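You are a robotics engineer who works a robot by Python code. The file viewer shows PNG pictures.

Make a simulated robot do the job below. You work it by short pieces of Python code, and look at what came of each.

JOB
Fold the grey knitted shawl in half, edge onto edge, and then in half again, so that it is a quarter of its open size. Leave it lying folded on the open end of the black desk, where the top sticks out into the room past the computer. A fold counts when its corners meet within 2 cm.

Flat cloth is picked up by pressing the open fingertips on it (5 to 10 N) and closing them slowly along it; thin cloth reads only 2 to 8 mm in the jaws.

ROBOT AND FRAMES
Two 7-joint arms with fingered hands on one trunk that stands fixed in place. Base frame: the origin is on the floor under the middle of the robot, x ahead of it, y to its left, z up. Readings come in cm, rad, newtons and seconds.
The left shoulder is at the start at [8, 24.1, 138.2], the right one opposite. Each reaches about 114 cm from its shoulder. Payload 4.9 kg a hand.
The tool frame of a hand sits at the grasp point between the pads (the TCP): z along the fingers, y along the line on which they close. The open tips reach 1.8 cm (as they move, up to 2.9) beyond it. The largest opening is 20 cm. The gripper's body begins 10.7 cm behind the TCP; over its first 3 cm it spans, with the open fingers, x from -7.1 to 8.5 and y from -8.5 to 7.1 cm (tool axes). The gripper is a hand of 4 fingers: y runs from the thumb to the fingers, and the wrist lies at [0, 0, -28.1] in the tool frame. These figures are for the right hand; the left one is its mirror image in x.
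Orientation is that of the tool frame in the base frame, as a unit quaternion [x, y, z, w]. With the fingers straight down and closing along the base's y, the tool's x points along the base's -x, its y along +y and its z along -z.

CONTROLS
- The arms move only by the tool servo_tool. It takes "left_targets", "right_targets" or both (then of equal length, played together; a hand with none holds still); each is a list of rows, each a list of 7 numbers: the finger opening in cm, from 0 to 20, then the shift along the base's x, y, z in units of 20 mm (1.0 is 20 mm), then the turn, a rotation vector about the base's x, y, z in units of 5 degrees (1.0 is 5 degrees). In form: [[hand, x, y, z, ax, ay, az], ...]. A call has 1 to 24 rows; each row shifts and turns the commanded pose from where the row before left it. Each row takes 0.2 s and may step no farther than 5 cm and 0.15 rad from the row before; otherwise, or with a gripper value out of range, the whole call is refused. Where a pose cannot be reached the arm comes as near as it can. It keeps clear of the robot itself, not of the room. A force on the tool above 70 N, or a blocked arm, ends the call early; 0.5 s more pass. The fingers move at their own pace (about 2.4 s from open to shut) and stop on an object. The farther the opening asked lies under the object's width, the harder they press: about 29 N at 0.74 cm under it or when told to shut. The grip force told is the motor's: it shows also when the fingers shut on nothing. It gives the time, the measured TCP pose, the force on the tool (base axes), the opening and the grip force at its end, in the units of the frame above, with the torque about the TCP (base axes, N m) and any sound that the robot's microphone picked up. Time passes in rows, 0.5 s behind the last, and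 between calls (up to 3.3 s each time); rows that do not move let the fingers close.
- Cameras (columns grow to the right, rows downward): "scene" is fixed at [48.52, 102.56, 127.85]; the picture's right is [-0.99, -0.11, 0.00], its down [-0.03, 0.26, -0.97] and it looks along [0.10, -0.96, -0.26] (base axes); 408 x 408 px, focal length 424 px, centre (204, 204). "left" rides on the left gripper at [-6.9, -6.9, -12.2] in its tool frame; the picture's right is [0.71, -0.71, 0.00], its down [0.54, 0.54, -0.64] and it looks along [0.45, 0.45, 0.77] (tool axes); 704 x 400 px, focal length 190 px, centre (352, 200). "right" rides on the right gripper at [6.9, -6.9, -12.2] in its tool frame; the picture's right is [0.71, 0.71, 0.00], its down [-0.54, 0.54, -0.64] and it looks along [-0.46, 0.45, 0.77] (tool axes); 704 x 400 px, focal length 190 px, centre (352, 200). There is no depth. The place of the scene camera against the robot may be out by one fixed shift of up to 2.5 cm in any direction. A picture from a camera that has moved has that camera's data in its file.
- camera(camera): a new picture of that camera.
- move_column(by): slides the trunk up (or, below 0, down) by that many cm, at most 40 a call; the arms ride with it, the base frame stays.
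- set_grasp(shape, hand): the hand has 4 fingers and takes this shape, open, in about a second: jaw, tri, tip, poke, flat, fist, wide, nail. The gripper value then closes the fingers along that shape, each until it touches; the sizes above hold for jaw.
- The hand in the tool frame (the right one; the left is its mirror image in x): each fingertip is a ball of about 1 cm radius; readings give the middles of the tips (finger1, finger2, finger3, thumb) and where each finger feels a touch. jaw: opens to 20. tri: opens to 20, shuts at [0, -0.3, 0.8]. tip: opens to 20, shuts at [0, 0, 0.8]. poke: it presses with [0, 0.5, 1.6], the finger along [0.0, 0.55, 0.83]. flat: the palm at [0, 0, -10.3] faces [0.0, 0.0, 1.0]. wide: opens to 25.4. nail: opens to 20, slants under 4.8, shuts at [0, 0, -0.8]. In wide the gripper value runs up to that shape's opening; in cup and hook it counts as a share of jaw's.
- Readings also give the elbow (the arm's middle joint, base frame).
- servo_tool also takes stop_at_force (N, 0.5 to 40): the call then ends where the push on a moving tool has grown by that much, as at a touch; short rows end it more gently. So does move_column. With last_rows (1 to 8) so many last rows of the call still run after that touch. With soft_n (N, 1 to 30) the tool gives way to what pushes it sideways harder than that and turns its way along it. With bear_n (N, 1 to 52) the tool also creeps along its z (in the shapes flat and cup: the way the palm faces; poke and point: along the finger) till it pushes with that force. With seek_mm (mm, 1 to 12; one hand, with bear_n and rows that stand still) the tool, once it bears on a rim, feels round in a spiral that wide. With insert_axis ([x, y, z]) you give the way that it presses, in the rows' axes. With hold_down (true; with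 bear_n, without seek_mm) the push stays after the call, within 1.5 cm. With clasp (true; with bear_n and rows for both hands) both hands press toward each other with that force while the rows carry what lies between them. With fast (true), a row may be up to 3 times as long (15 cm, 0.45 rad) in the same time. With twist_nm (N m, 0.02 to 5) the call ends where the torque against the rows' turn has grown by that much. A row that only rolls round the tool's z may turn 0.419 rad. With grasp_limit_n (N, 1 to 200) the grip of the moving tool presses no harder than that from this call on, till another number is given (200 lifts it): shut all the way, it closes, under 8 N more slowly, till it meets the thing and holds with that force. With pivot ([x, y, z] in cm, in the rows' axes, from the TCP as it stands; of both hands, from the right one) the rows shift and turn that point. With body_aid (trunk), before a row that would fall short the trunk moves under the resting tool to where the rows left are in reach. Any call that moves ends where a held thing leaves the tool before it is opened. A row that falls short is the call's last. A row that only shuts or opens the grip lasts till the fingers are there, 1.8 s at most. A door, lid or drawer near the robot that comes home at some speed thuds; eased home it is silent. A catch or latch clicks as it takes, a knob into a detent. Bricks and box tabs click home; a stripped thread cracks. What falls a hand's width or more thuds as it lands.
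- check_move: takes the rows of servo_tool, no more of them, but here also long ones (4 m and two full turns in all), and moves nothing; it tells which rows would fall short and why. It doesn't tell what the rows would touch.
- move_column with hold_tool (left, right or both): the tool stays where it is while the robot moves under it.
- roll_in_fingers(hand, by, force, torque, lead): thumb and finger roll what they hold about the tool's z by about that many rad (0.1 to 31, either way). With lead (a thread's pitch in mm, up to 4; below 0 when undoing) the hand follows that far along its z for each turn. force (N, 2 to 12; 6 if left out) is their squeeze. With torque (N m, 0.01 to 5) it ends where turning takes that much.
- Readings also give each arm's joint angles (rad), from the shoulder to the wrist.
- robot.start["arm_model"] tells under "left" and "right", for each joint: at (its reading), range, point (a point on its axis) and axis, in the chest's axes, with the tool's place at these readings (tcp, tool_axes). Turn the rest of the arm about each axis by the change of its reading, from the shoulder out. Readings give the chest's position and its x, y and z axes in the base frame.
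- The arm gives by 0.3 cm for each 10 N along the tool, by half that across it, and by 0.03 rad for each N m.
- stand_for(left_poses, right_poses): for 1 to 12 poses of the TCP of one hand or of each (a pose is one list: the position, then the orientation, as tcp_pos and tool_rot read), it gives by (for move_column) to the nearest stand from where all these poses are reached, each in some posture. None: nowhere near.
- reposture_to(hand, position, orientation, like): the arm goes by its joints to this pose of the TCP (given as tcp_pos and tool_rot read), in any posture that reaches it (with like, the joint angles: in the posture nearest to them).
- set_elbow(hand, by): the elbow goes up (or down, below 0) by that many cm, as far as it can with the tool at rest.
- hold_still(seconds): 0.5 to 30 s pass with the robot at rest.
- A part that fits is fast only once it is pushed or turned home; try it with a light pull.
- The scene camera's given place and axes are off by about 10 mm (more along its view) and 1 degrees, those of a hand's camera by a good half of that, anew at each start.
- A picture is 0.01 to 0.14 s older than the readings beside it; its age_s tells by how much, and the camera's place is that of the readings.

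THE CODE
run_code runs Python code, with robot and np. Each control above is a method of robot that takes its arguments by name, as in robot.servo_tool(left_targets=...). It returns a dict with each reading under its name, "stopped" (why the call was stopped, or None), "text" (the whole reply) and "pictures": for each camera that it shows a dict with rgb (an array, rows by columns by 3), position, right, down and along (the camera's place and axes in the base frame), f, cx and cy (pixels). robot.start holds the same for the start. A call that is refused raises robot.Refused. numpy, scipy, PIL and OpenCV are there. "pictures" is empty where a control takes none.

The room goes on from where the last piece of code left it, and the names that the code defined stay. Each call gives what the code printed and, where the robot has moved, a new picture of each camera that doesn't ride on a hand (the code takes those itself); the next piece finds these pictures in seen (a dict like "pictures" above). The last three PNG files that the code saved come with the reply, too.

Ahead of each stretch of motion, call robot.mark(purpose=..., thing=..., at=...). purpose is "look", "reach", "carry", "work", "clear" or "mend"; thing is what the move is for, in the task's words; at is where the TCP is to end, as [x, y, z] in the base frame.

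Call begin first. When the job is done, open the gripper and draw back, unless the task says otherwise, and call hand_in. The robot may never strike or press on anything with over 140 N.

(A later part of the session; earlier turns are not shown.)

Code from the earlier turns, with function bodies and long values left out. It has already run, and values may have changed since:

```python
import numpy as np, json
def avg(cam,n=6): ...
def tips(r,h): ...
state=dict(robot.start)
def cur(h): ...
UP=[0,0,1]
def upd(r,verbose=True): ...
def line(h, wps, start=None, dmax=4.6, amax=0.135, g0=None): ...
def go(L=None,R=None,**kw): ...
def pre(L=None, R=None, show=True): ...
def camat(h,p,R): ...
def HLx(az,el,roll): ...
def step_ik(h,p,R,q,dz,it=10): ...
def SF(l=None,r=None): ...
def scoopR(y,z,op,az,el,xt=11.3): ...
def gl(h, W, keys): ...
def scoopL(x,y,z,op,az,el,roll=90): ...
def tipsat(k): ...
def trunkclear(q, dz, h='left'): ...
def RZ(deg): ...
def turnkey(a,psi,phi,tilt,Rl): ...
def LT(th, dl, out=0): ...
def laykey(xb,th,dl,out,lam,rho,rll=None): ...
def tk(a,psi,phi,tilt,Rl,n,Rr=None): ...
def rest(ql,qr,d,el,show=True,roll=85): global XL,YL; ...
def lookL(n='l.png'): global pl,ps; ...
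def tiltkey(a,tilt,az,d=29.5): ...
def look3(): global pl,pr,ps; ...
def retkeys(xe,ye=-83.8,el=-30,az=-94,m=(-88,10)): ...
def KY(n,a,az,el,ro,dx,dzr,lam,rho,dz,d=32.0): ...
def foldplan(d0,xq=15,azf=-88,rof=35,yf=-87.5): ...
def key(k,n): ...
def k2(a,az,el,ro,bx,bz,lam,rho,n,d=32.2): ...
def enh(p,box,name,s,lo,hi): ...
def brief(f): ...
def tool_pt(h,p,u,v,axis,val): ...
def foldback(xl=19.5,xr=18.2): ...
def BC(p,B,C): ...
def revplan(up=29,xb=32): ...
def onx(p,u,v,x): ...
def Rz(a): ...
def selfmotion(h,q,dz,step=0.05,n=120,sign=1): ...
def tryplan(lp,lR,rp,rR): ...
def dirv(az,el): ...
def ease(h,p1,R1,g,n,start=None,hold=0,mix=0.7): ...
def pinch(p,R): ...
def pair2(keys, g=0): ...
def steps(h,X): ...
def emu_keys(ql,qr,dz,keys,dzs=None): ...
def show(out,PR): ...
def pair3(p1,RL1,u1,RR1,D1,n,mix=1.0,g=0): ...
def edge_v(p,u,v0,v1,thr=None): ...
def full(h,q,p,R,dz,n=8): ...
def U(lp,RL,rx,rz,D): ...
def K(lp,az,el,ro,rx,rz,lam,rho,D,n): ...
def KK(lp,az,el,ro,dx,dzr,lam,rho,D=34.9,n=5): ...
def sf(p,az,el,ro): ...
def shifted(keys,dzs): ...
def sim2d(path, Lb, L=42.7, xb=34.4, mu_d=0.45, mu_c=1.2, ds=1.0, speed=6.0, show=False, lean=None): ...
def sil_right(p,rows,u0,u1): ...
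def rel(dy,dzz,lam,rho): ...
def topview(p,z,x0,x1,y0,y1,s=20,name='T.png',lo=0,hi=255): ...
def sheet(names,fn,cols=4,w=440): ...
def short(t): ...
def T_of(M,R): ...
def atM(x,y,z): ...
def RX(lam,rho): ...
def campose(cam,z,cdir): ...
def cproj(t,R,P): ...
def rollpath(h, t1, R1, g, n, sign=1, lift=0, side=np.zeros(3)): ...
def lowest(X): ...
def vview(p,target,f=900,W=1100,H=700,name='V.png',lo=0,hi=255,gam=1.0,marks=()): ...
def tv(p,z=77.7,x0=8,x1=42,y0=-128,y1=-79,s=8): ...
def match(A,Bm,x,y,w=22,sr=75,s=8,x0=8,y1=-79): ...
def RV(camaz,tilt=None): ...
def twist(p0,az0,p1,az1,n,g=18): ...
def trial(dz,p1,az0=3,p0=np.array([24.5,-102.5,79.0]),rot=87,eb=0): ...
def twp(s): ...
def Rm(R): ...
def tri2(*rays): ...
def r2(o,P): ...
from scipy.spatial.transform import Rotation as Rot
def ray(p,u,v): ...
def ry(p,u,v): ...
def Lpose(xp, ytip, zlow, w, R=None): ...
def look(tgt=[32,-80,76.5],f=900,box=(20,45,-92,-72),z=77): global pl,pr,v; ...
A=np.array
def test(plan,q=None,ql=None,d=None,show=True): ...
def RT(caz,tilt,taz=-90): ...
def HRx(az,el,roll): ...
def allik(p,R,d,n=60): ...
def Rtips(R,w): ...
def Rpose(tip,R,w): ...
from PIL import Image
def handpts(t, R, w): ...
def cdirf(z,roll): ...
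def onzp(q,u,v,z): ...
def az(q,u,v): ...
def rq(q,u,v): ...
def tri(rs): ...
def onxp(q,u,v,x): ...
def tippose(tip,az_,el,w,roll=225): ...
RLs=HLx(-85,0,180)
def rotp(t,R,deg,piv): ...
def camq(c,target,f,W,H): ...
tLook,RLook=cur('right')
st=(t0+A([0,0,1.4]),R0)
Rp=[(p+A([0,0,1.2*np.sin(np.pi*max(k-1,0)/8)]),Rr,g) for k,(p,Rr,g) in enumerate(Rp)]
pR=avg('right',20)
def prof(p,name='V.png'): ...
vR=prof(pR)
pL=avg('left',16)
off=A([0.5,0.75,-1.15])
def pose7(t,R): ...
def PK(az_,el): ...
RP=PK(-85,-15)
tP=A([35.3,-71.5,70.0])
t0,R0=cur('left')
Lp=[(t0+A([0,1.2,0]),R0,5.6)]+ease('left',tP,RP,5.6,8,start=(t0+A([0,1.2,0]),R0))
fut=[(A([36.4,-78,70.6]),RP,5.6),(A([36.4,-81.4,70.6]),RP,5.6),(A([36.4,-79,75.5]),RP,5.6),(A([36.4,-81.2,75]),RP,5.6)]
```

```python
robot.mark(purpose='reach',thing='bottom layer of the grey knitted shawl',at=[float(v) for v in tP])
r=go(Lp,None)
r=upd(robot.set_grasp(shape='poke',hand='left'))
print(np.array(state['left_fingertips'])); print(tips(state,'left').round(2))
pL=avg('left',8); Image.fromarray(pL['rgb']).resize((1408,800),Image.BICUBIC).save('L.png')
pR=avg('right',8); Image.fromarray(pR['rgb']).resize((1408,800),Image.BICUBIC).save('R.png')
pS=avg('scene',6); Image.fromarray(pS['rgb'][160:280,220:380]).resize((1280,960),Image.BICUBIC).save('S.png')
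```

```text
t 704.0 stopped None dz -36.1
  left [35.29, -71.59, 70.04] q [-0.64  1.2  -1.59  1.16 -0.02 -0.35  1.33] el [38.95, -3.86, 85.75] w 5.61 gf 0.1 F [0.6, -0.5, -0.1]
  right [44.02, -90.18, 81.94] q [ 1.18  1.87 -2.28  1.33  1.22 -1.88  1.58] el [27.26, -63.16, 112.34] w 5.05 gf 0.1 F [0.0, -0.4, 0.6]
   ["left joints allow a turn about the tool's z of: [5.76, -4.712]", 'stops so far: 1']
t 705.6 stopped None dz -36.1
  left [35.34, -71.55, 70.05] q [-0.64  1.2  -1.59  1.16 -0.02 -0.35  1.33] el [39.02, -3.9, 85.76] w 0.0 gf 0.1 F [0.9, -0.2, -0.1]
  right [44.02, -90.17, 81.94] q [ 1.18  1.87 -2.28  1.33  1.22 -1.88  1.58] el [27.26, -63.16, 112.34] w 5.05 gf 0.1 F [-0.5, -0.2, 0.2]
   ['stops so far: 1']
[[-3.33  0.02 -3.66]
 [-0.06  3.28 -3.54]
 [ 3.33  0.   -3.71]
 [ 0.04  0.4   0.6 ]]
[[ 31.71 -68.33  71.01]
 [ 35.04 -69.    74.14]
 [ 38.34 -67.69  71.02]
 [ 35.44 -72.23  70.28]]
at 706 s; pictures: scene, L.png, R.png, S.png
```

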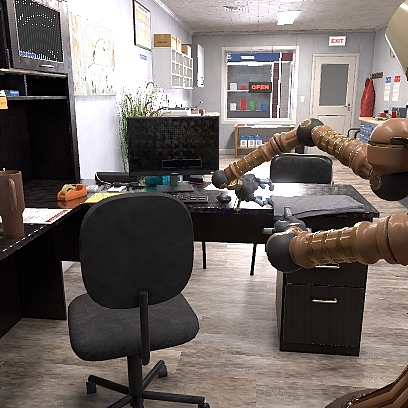

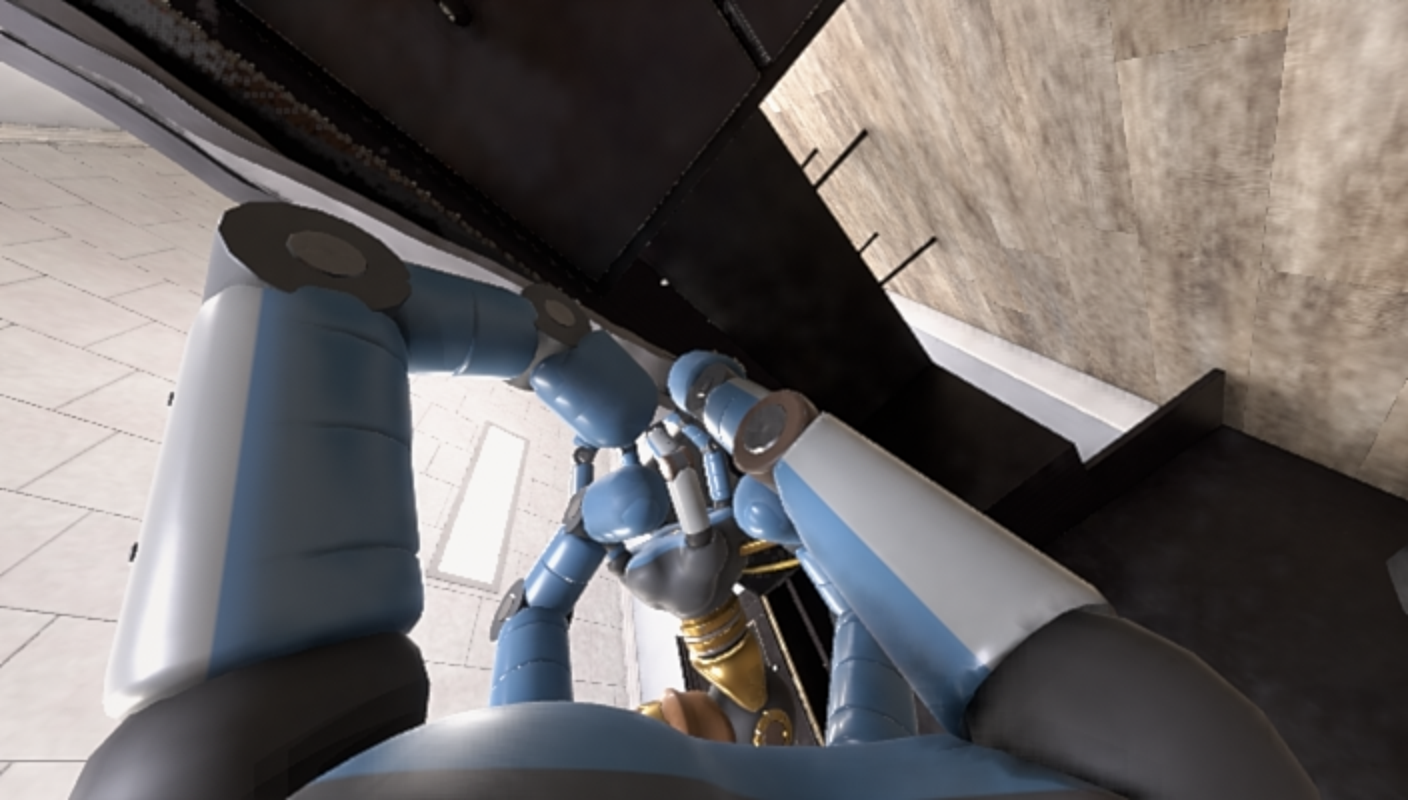

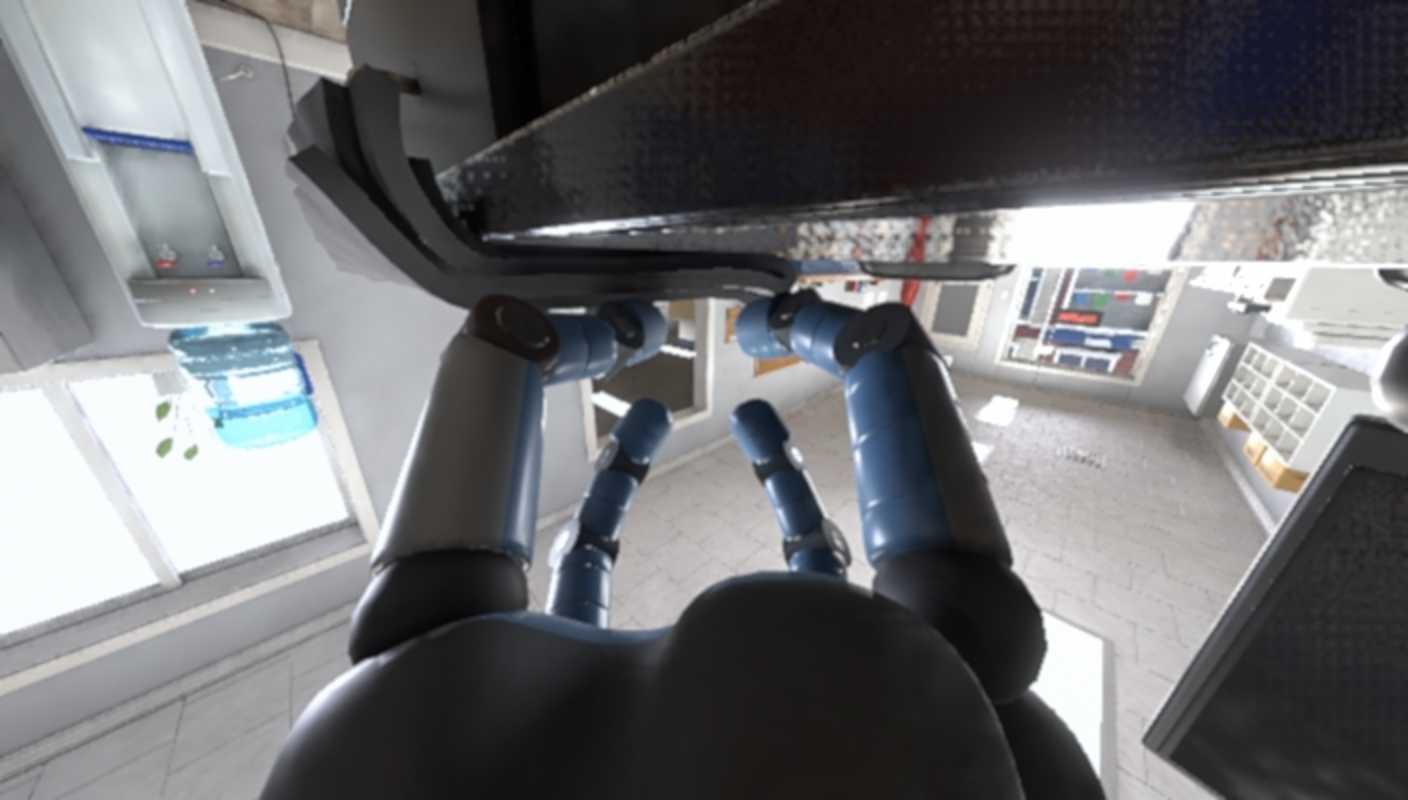

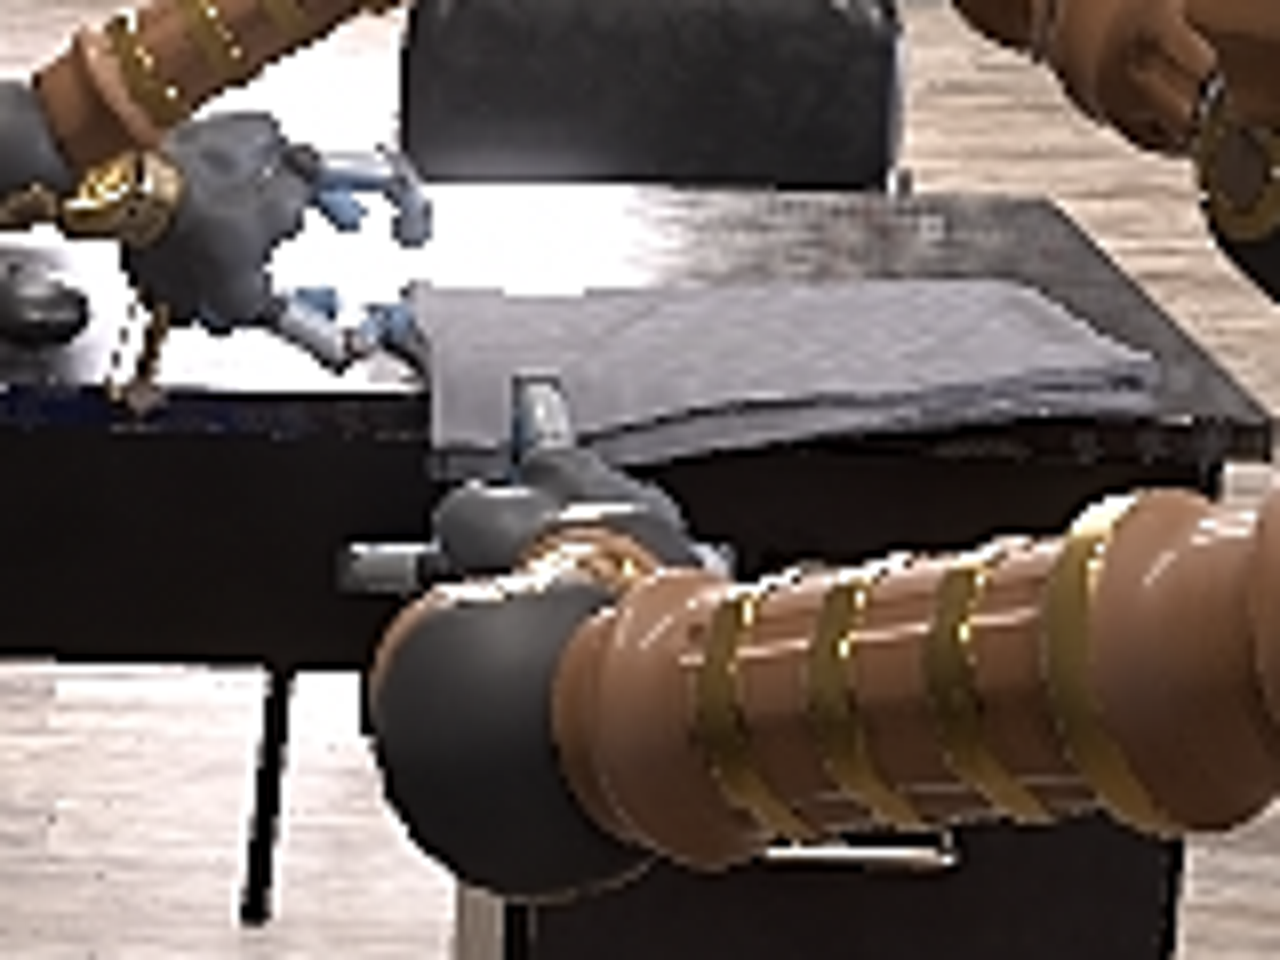

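```python
print(state.get('trunk travel left (down, up)'))
robot.mark(purpose='reach',thing='bottom layer of the grey knitted shawl',at=[36.4,-81.6,70.2])
r=upd(robot.move_column(by=-3.3,hold_tool='both'))
print(state.get('trunk travel left (down, up)'))
RP=PK(-85,-6)
def ptcp(tip,R): return A(tip,float)-R@A([0.04,0.4,0.6])
path=[(36.3,-76,69.9),(36.3,-79.5,69.9),(36.3,-82.3,70.0),(36.3,-82.3,71.3),(36.3,-80.6,72.3),(36.3,-79.3,75),(36.3,-81.7,75.3)]
Lp=line('left',[(ptcp(p,RP),RP,0) for p in path])
pre(Lp,None)
```

```text
[-3.8, 80.2]
t 706.9 stopped None dz -39.5
  left [35.32, -71.56, 70.04] q [-0.62  1.27 -1.63  1.21  0.04 -0.38  1.34] el [40.42, -3.93, 85.13] w 0.0 gf 0.1 F [-0.4, 0.0, -0.2]
  right [44.01, -90.21, 82.0] q [ 1.2   1.92 -2.26  1.35  1.24 -1.9   1.55] el [26.79, -62.93, 111.4] w 5.05 gf 0.1 F [-0.5, 0.0, 0.3]
   ['stops so far: 1']
[-0.5, 83.5]
left 8 [-0.91  1.22 -1.31  0.71 -0.38 -0.11  1.54] e0.05 (0.45, 4) [ 31. -12.  84.]
right 8 [ 1.2   1.92 -2.26  1.35  1.24 -1.9   1.55] e0.00 (0.11, 6) [ 27. -63. 111.]
clear (np.float64(6.3), 'fing', 'palm') | every row is in reach
at 707 s; pictures: scene
```

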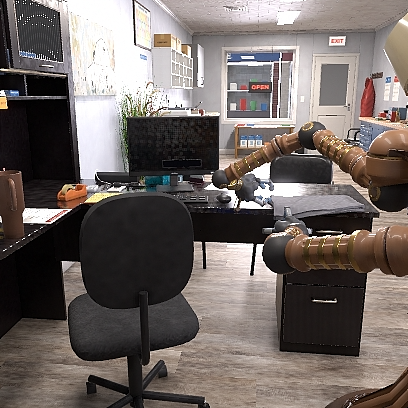

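```python
GP=20
Lp=ease('left',ptcp((36.5,-80,69.8),RP),RP,GP,6,mix=0.3)+[(ptcp((36.5,y,69.8),RP),RP,GP) for y in (-81,-81.8,-82.3)]
robot.mark(purpose='reach',thing='bottom layer of the grey knitted shawl',at=[float(v) for v in Lp[-1][0]])
r=go(Lp,None)
print(np.array(state['left_fingertips'])); print(tips(state,'left').round(2))
pR=avg('right',16); vR=prof(pR)
```

```text
t 709.2 stopped None dz -39.5
  left [36.33, -81.74, 69.35] q [-1.11  1.11 -0.73  0.41 -0.52  0.11  1.16] el [23.81, -14.39, 81.48] w 0.0 gf 0.0 F [-1.1, -0.4, 0.6]
  right [44.01, -90.2, 81.96] q [ 1.2   1.92 -2.26  1.35  1.24 -1.9   1.55] el [26.79, -62.93, 111.4] w 5.05 gf 0.0 F [0.1, -0.2, 0.9]
   ["left joints allow a turn about the tool's z of: [4.538, -2.793]", 'stops so far: 1']
[[-3.44 -0.04 -3.76]
 [ 0.01  3.31 -3.76]
 [ 3.4   0.04 -3.89]
 [ 0.02 -0.01  0.83]]
[[ 32.58 -78.31  69.7 ]
 [ 36.05 -78.35  73.03]
 [ 39.38 -77.6   69.79]
 [ 36.42 -82.56  69.25]]
at 709 s; pictures: scene, V.png
```

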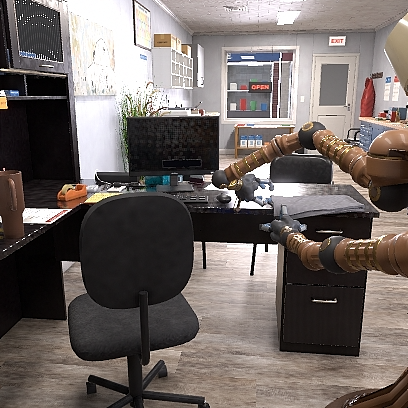

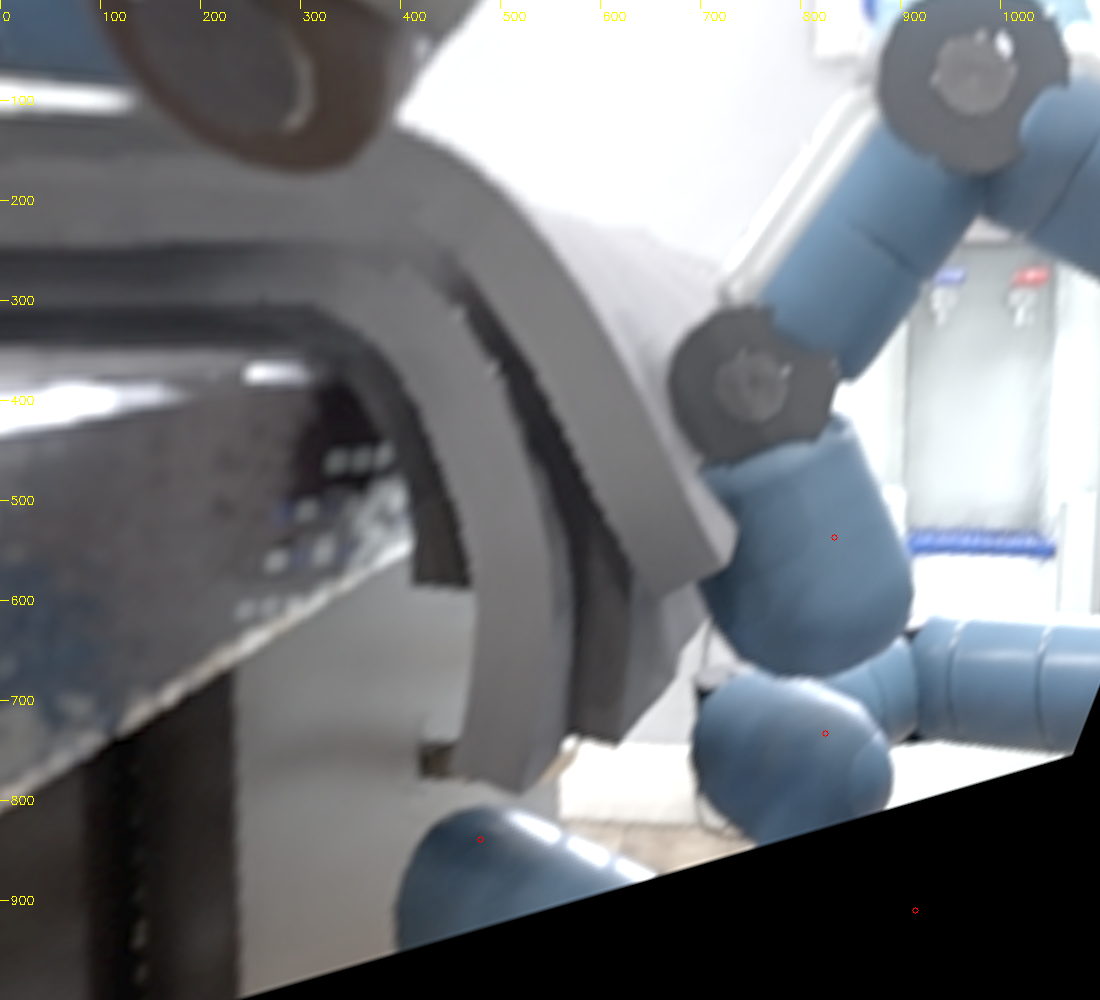

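```python
def ptcp(tip,R): return A(tip,float)-R@A([0.0,0.0,0.83])
def prof(p,name='V.png'):
    return vview(p,(39,-82,75.5),f=1600,W=1100,H=900,name=name,lo=0,hi=180,gam=0.65,marks=list(tips(state,'left')+A([-0.5,-0.8,0.85])))
path=[(-82.5,70.1),(-82.45,70.9),(-82.25,71.6),(-81.8,72.2),(-81.2,72.7),(-80.6,73.3),(-80.25,73.8)]
Lp=[(ptcp((36.6,y,z),RP),RP,GP) for y,z in path]
robot.mark(purpose='work',thing='upper layers of the grey knitted shawl',at=[float(v) for v in Lp[-1][0]])
r=go(Lp,None)
print(tips(state,'left').round(2))
pR=avg('right',16); vR=prof(pR)
```

```text
t 710.9 stopped None dz -39.5
  left [36.64, -79.26, 73.89] q [-0.85  1.18 -1.31  0.81 -0.41 -0.14  1.53] el [32.48, -9.97, 82.52] w 0.0 gf 0.0 F [0.4, -0.4, 0.1]
  right [44.01, -90.19, 81.95] q [ 1.2   1.92 -2.26  1.35  1.24 -1.9   1.55] el [26.79, -62.93, 111.4] w 5.05 gf 0.1 F [-0.2, 0.3, 0.4]
   ["left joints allow a turn about the tool's z of: [6.109, -4.712]", 'stops so far: 1']
[[ 32.88 -75.84  74.23]
 [ 36.35 -75.86  77.56]
 [ 39.68 -75.11  74.32]
 [ 36.73 -80.08  73.8 ]]
at 711 s; pictures: scene, V.png
```

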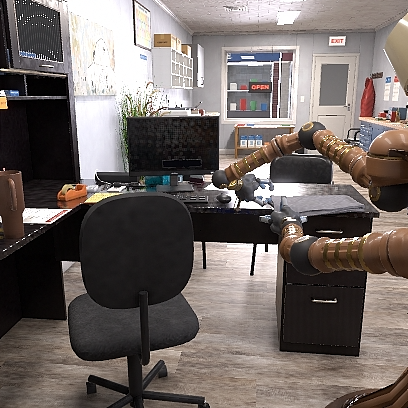

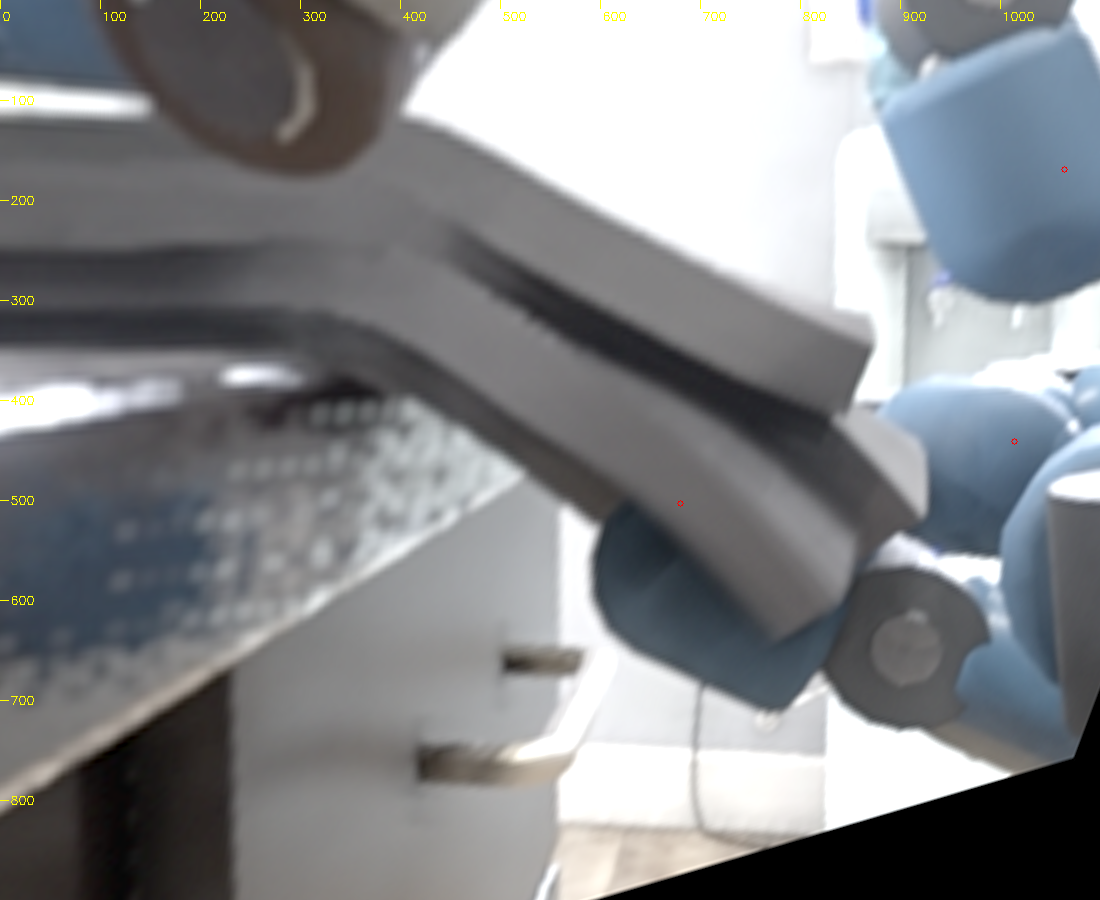

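```python
path=[(-79.8,73.9),(-79.5,74.3),(-79.3,74.9),(-79.2,75.5),(-79.2,76.0)]
Lp=[(ptcp((36.7,y,z),RP),RP,GP) for y,z in path]
robot.mark(purpose='work',thing='upper layers of the grey knitted shawl',at=[float(v) for v in Lp[-1][0]])
r=go(Lp,None)
print(tips(state,'left').round(2))
pR=avg('right',16); vR=prof(pR)
pL=avg('left',12); vl=vview(pL,(35.5,-81,76),f=1100,W=1200,H=700,name='V2.png',lo=0,hi=170,gam=0.55)
```

```text
t 712.5 stopped None dz -39.5
  left [36.52, -78.21, 76.13] q [-0.79  1.25 -1.44  0.91 -0.27 -0.21  1.53] el [34.95, -8.99, 85.19] w 0.0 gf 0.1 F [0.0, 1.4, -0.4]
  right [44.0, -90.21, 81.95] q [ 1.2   1.92 -2.26  1.35  1.24 -1.9   1.55] el [26.79, -62.93, 111.4] w 5.05 gf 0.1 F [-0.1, 0.0, -0.1]
   ["left joints allow a turn about the tool's z of: [5.934, -4.538]", 'stops so far: 1']
[[ 32.76 -74.79  76.52]
 [ 36.24 -74.86  79.84]
 [ 39.56 -74.06  76.6 ]
 [ 36.61 -79.03  76.03]]
at 713 s; pictures: scene, V.png, V2.png
```

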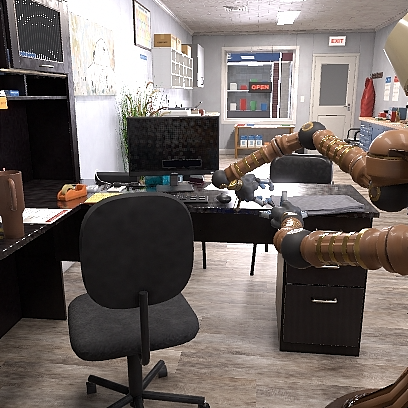

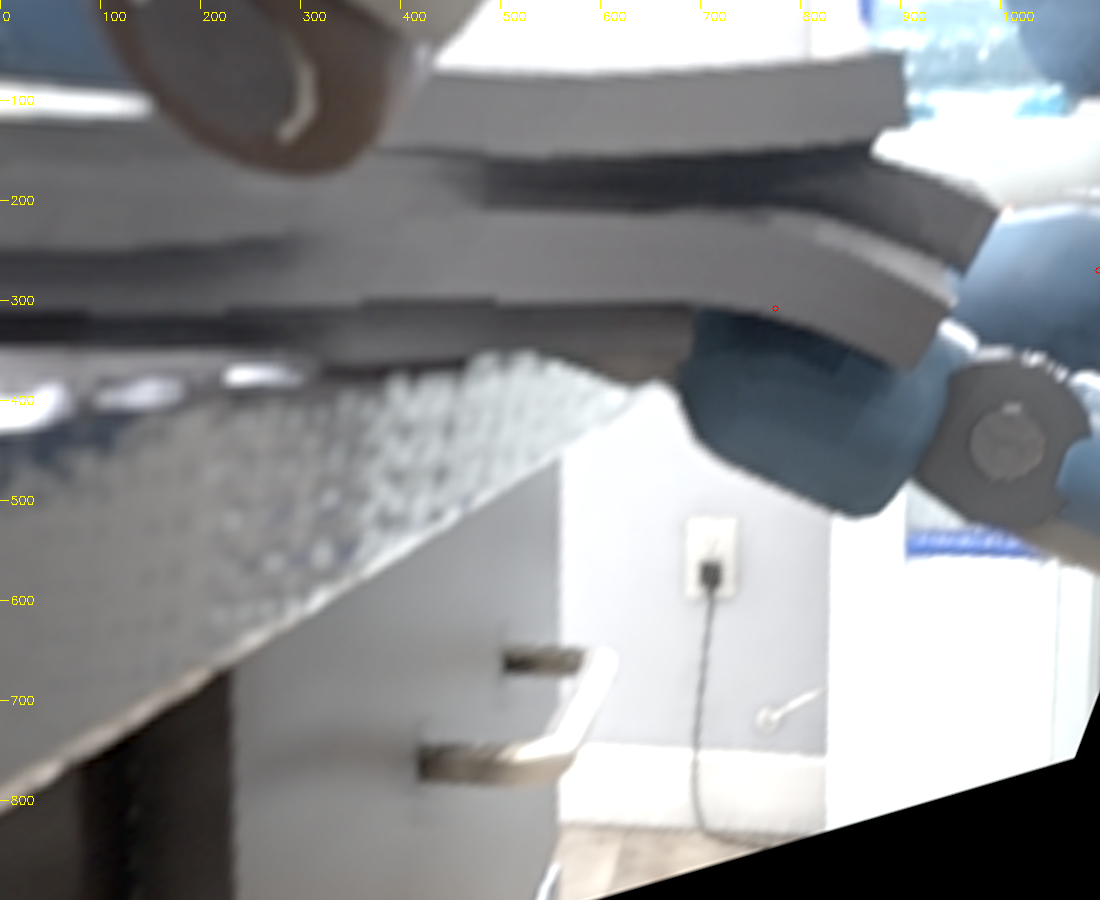

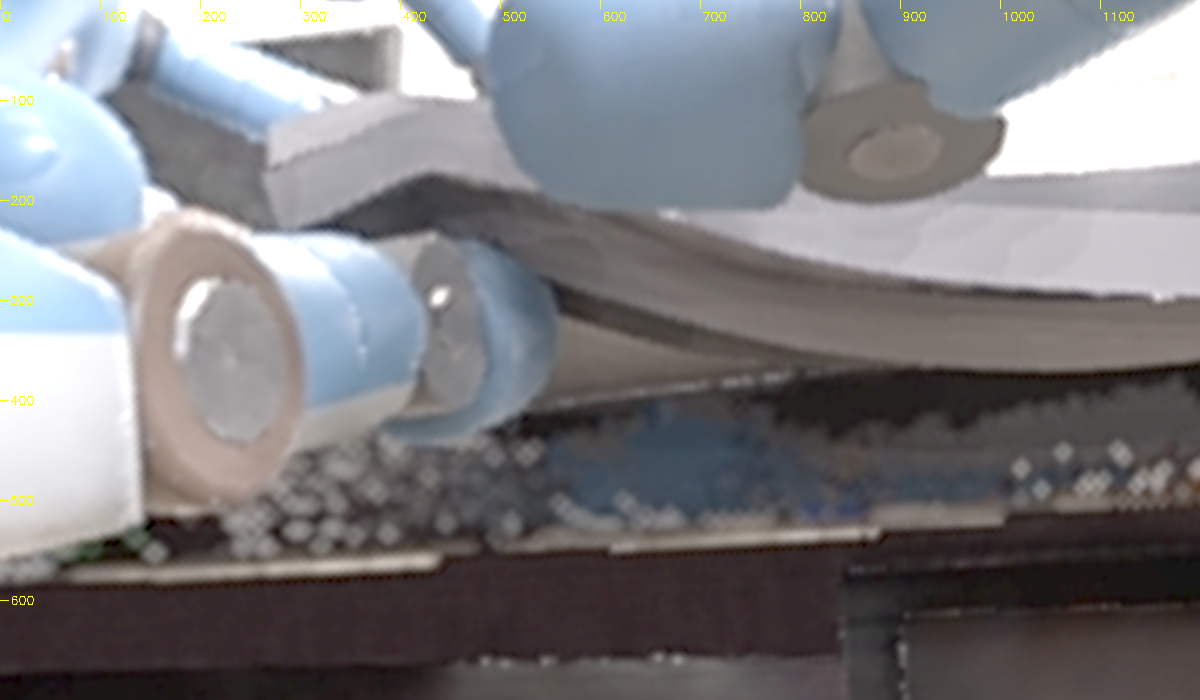

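```python
t0,R0=cur('left')
Lp=[(t0+A(d),RP,GP) for d in [(0.15,0.2,0),(0.3,0.4,0),(0.4,0.55,0.1),(0.4,0.55,0.4)]]
robot.mark(purpose='work',thing='upper layers of the grey knitted shawl',at=[float(v) for v in Lp[-1][0]])
r=go(Lp,None)
print(tips(state,'left').round(2))
pR=avg('right',16); vR=prof(pR)
pL=avg('left',12); vl=vview(pL,(35.5,-81,76),f=1100,W=1200,H=700,name='V2.png',lo=0,hi=170,gam=0.55)
```

```text
t 713.9 stopped None dz -39.5
  left [37.04, -77.81, 76.64] q [-0.77  1.25 -1.44  0.94 -0.27 -0.22  1.53] el [35.99, -8.74, 84.81] w 0.0 gf 0.1 F [-0.3, 0.9, -0.6]
  right [44.01, -90.2, 81.95] q [ 1.2   1.92 -2.26  1.35  1.24 -1.9   1.55] el [26.79, -62.93, 111.4] w 5.05 gf 0.1 F [0.3, 0.3, 0.1]
   ["left joints allow a turn about the tool's z of: [5.934, -4.538]", 'stops so far: 1']
[[ 33.29 -74.38  76.99]
 [ 36.76 -74.42  80.32]
 [ 40.09 -73.67  77.08]
 [ 37.13 -78.63  76.54]]
at 714 s; pictures: scene, V.png, V2.png
```

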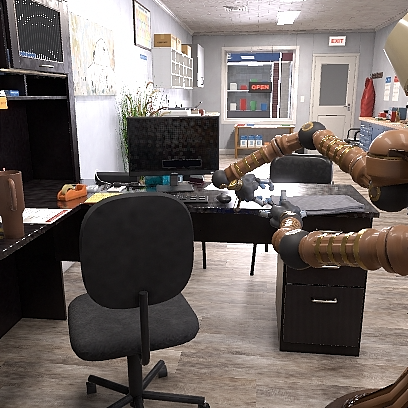

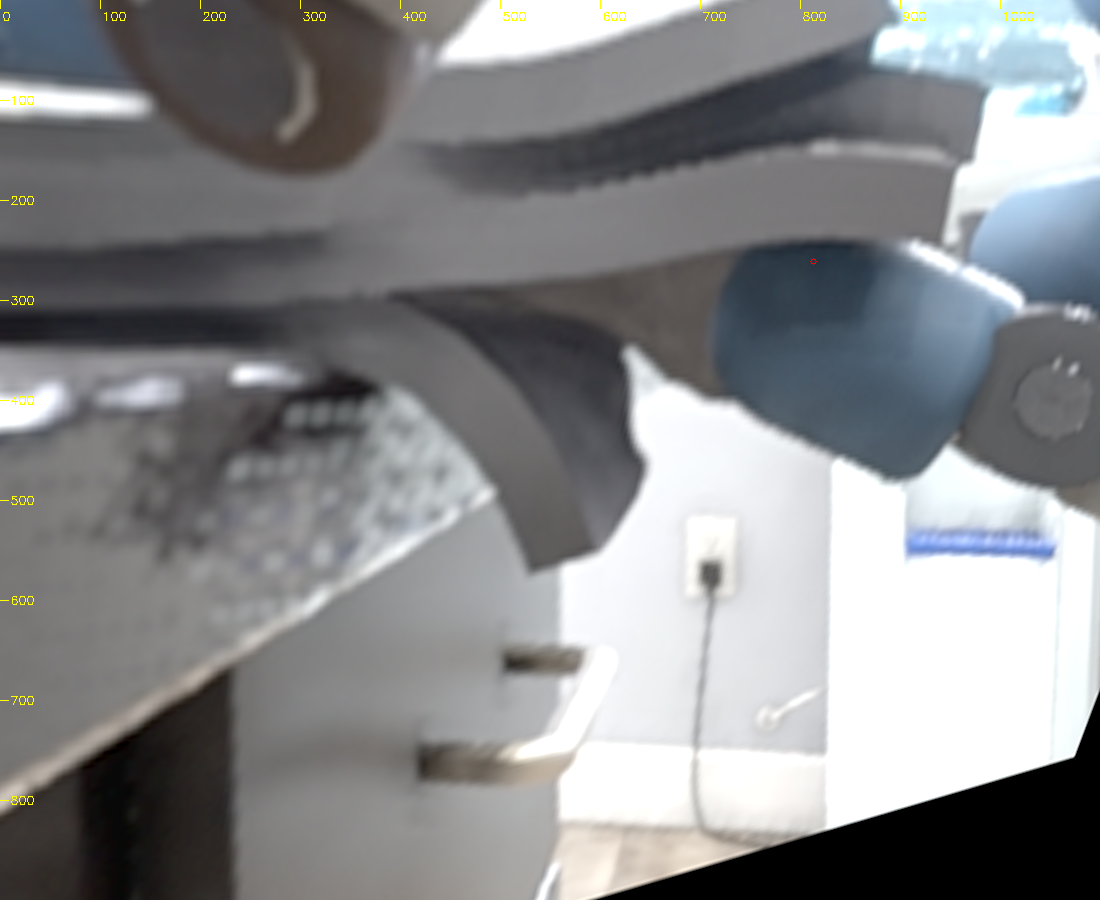

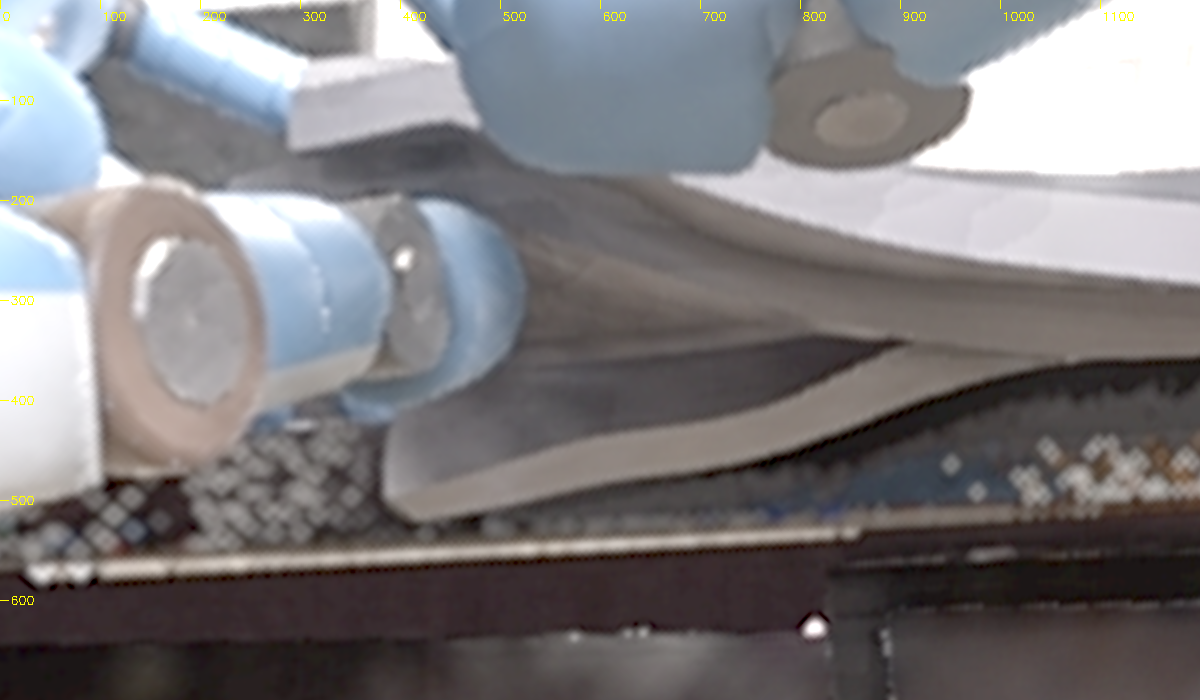

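```python
path=[(-79.2,76.6),(-79.9,76.55),(-80.5,76.35),(-80.9,75.9),(-81.15,75.5)]
Lp=[(ptcp((36.6,y,z),RP),RP,GP) for y,z in path]
robot.mark(purpose='reach',thing='bottom layer of the grey knitted shawl',at=[float(v) for v in ptcp((36.6,-81.8,75.2),RP)])
r=go(Lp,None)
print(tips(state,'left').round(2))
pR=avg('right',10); vR=prof(pR,'V2.png')
Lp=[(ptcp((36.6,-81.15-0.17*k,75.2),RP),RP,GP) for k in range(1,9)]
r=go(Lp,None,stop_at_force=3.5)
print(tips(state,'left').round(2))
pR=avg('right',16); vR=prof(pR)
```

```text
t 715.9 stopped None dz -39.5
  left [36.57, -80.39, 75.42] q [-0.88  1.22 -1.32  0.76 -0.35 -0.13  1.52] el [31.5, -11.09, 84.29] w 0.0 gf 0.1 F [-0.6, 0.6, 0.0]
  right [44.0, -90.21, 81.95] q [ 1.2   1.92 -2.26  1.35  1.24 -1.9   1.55] el [26.79, -62.93, 111.4] w 5.05 gf 0.1 F [-0.2, -0.4, 0.8]
   ["left joints allow a turn about the tool's z of: [6.109, -4.712]", 'stops so far: 1']
[[ 32.82 -76.96  75.77]
 [ 36.29 -77.    79.1 ]
 [ 39.62 -76.25  75.86]
 [ 36.66 -81.21  75.32]]
t 718.0 stopped stopped in row 8 (left hand): the force on the tool changed by as much as was asked; the commanded pose now lies on the row's line, as far along as the tool got dz -39.5
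  left [36.53, -81.34, 75.31] q [-0.93  1.22 -1.26  0.68 -0.38 -0.09  1.51] el [30.32, -12.11, 84.29] w 0.0 gf 0.1 F [1.0, 2.9, 0.3]
  right [43.99, -90.21, 81.95] q [ 1.2   1.92 -2.26  1.35  1.24 -1.9   1.55] el [26.79, -62.93, 111.4] w 5.05 gf 0.1 F [-0.1, 0.0, -0.7]
   ["left joints allow a turn about the tool's z of: [6.109, -4.712]", 'stops so far: 1', "stopped in row 8 (left hand): the force on the tool changed by as much as was asked; the commanded pose now lies on the row's line, as far along as the tool got"]
[[ 32.78 -77.91  75.66]
 [ 36.25 -77.95  78.99]
 [ 39.58 -77.2   75.75]
 [ 36.5  -82.11  75.34]]
at 718 s; pictures: scene, V2.png, V.png
```

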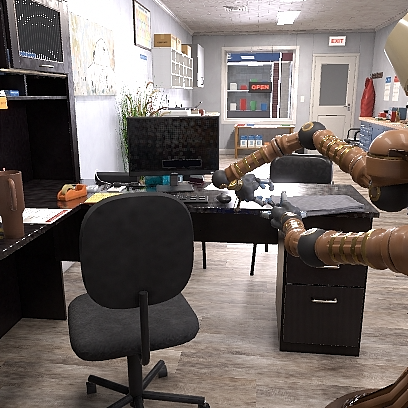

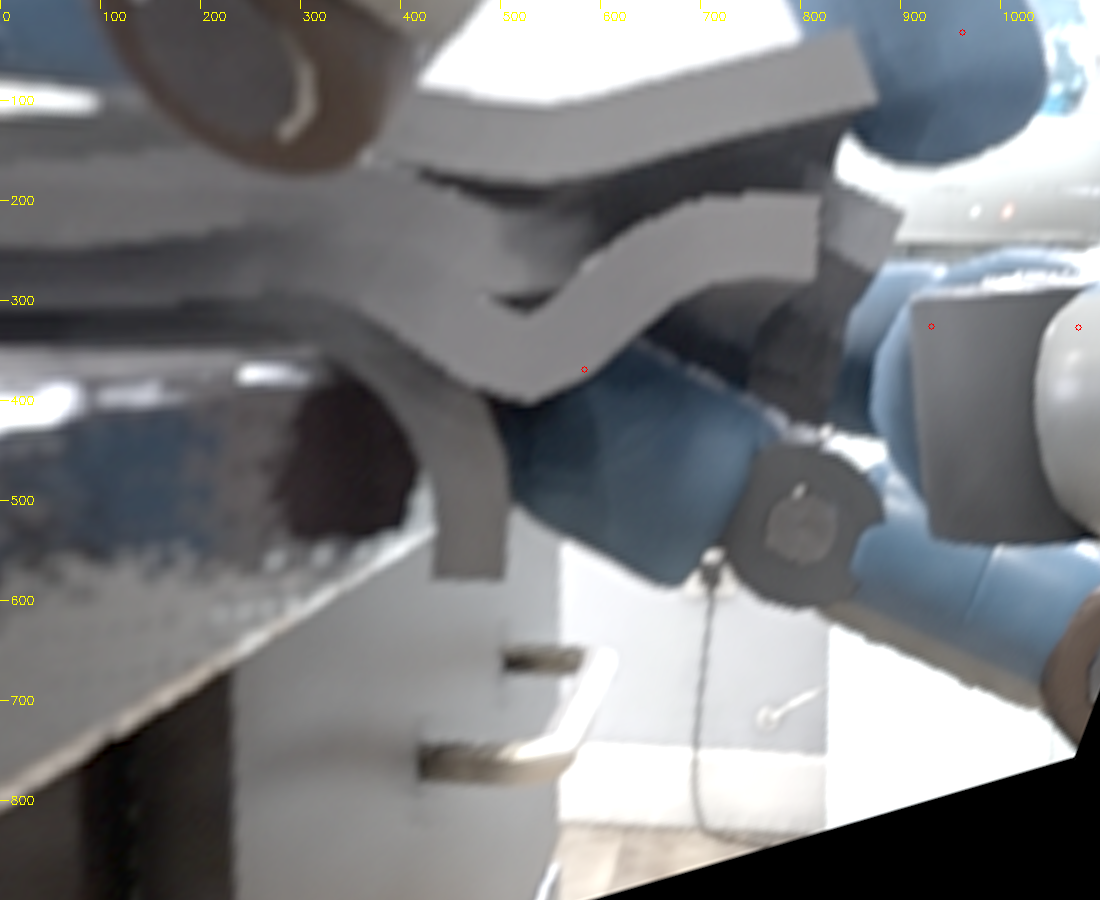

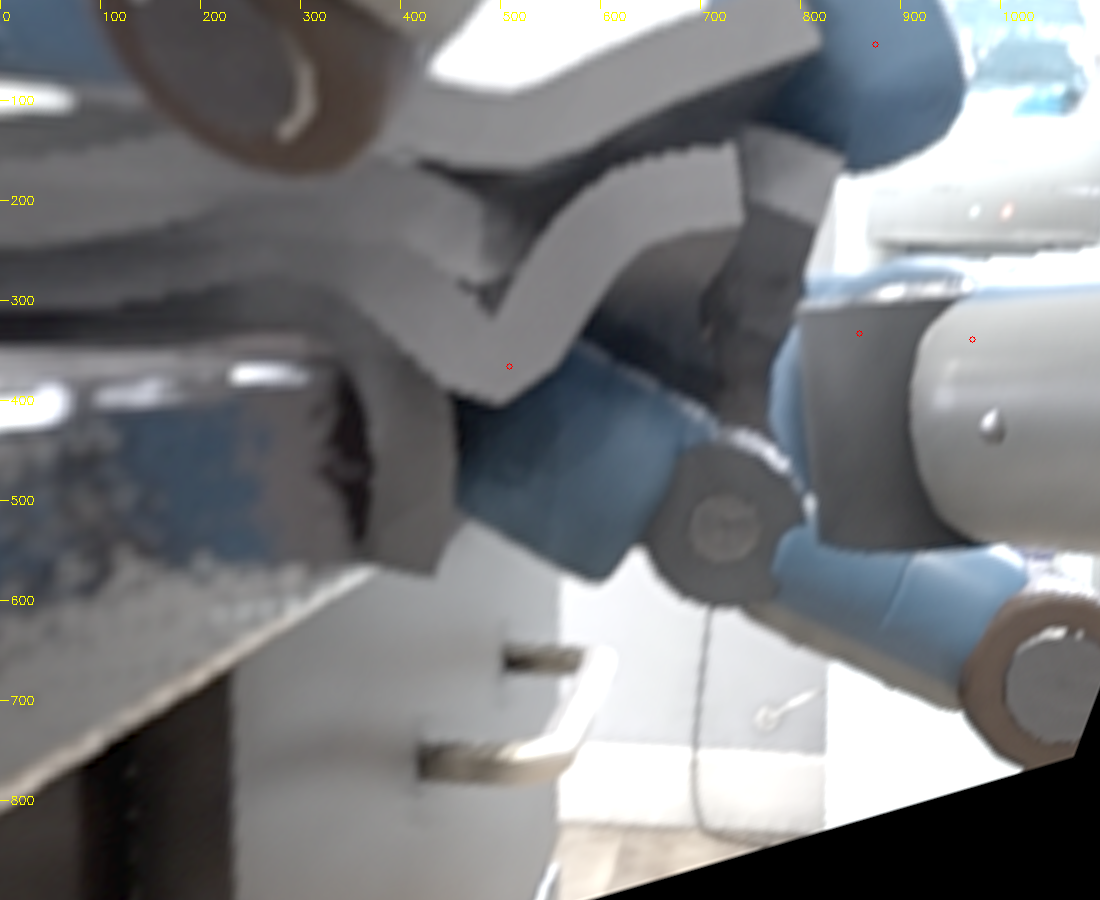

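```python
tLook,RLook=cur('right')
t,R,i,T=tippose((42.0,-95.3,80.0),-135,-48,8)
Rp=ease('right',t,R,8,10)
Rp=[(p+A([0,0,1.5*np.sin(np.pi*(k+1)/10)]),Rr,g) for k,(p,Rr,g) in enumerate(Rp)]
for p,Rr,g in Rp:
    hp=handpts(p,Rr,8); lo=min(hp[:-1],key=lambda a:a[0][2]-a[1]); print(lo[0].round(1),hp[-1][0].round(1))
pre(None,Rp+[(t-A([0,0,2.4]),R,8)])
robot.mark(purpose='reach',thing='inner layers of the grey knitted shawl',at=[float(v) for v in t])
r=go(None,Rp)
T=tips(state,'right'); print(T.round(2))
pR=avg('right',12); pH6=pR
vr=vview(pR,(41.5,-95,77.5),f=1100,W=1200,H=700,name='V2.png',lo=0,hi=220,gam=0.8,marks=[T[3]])
topview(pR,77.6,30,48,-106,-76,s=30,name='T.png',lo=10,hi=200)
```

```text
[ 45.  -81.2  78.7] [ 54.7 -80.4  77.9]
[ 43.4 -85.   79.1] [ 55.  -81.5  79.1]
[ 43.6 -85.9  79.6] [ 55.3 -82.9  80.5]
[ 43.8 -87.   80. ] [ 55.5 -84.6  82.1]
[ 41.9 -91.1  80.2] [ 55.5 -86.4  83.7]
[ 41.9 -92.2  80.4] [ 55.4 -88.2  85.2]
[ 42.  -93.2  80.5] [ 55.1 -89.8  86.5]
[ 42.  -94.1  80.5] [ 54.7 -91.3  87.6]
[ 42.  -94.9  80.3] [ 54.3 -92.4  88.2]
[ 42.  -95.3  80. ] [ 54.  -93.   88.4]
left 11 [-0.93  1.22 -1.26  0.68 -0.38 -0.09  1.51] e0.00 (0.65, 4) [ 30. -13.  84.]
right 11 [ 1.46  1.91 -1.99  1.24  1.38 -1.65  2.06] e0.05 (0.11, 6) [ 16. -67. 111.]
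clear (np.float64(6.4), 'fing', 'fing') | every row is in reach
t 720.5 stopped None dz -39.8
  left [36.61, -81.37, 75.43] q [-0.92  1.22 -1.28  0.69 -0.37 -0.1   1.51] el [30.68, -12.11, 84.26] w 0.0 gf 0.1 F [1.2, 3.6, -0.3]
  right [39.84, -97.43, 84.02] q [ 1.47  1.94 -1.97  1.24  1.4  -1.66  2.04] el [15.67, -65.42, 112.86] w 8.03 gf 0.1 F [-0.7, -0.5, 0.0]
   ["right joints allow a turn about the tool's z of: [1.047, -4.887]", 'stops so far: 1']
[[  43.06 -101.32   83.48]
 [  36.82 -100.44   86.74]
 [  35.98  -94.34   83.45]
 [  42.09  -95.24   80.03]]
at 721 s; pictures: scene, V2.png, T.png
```

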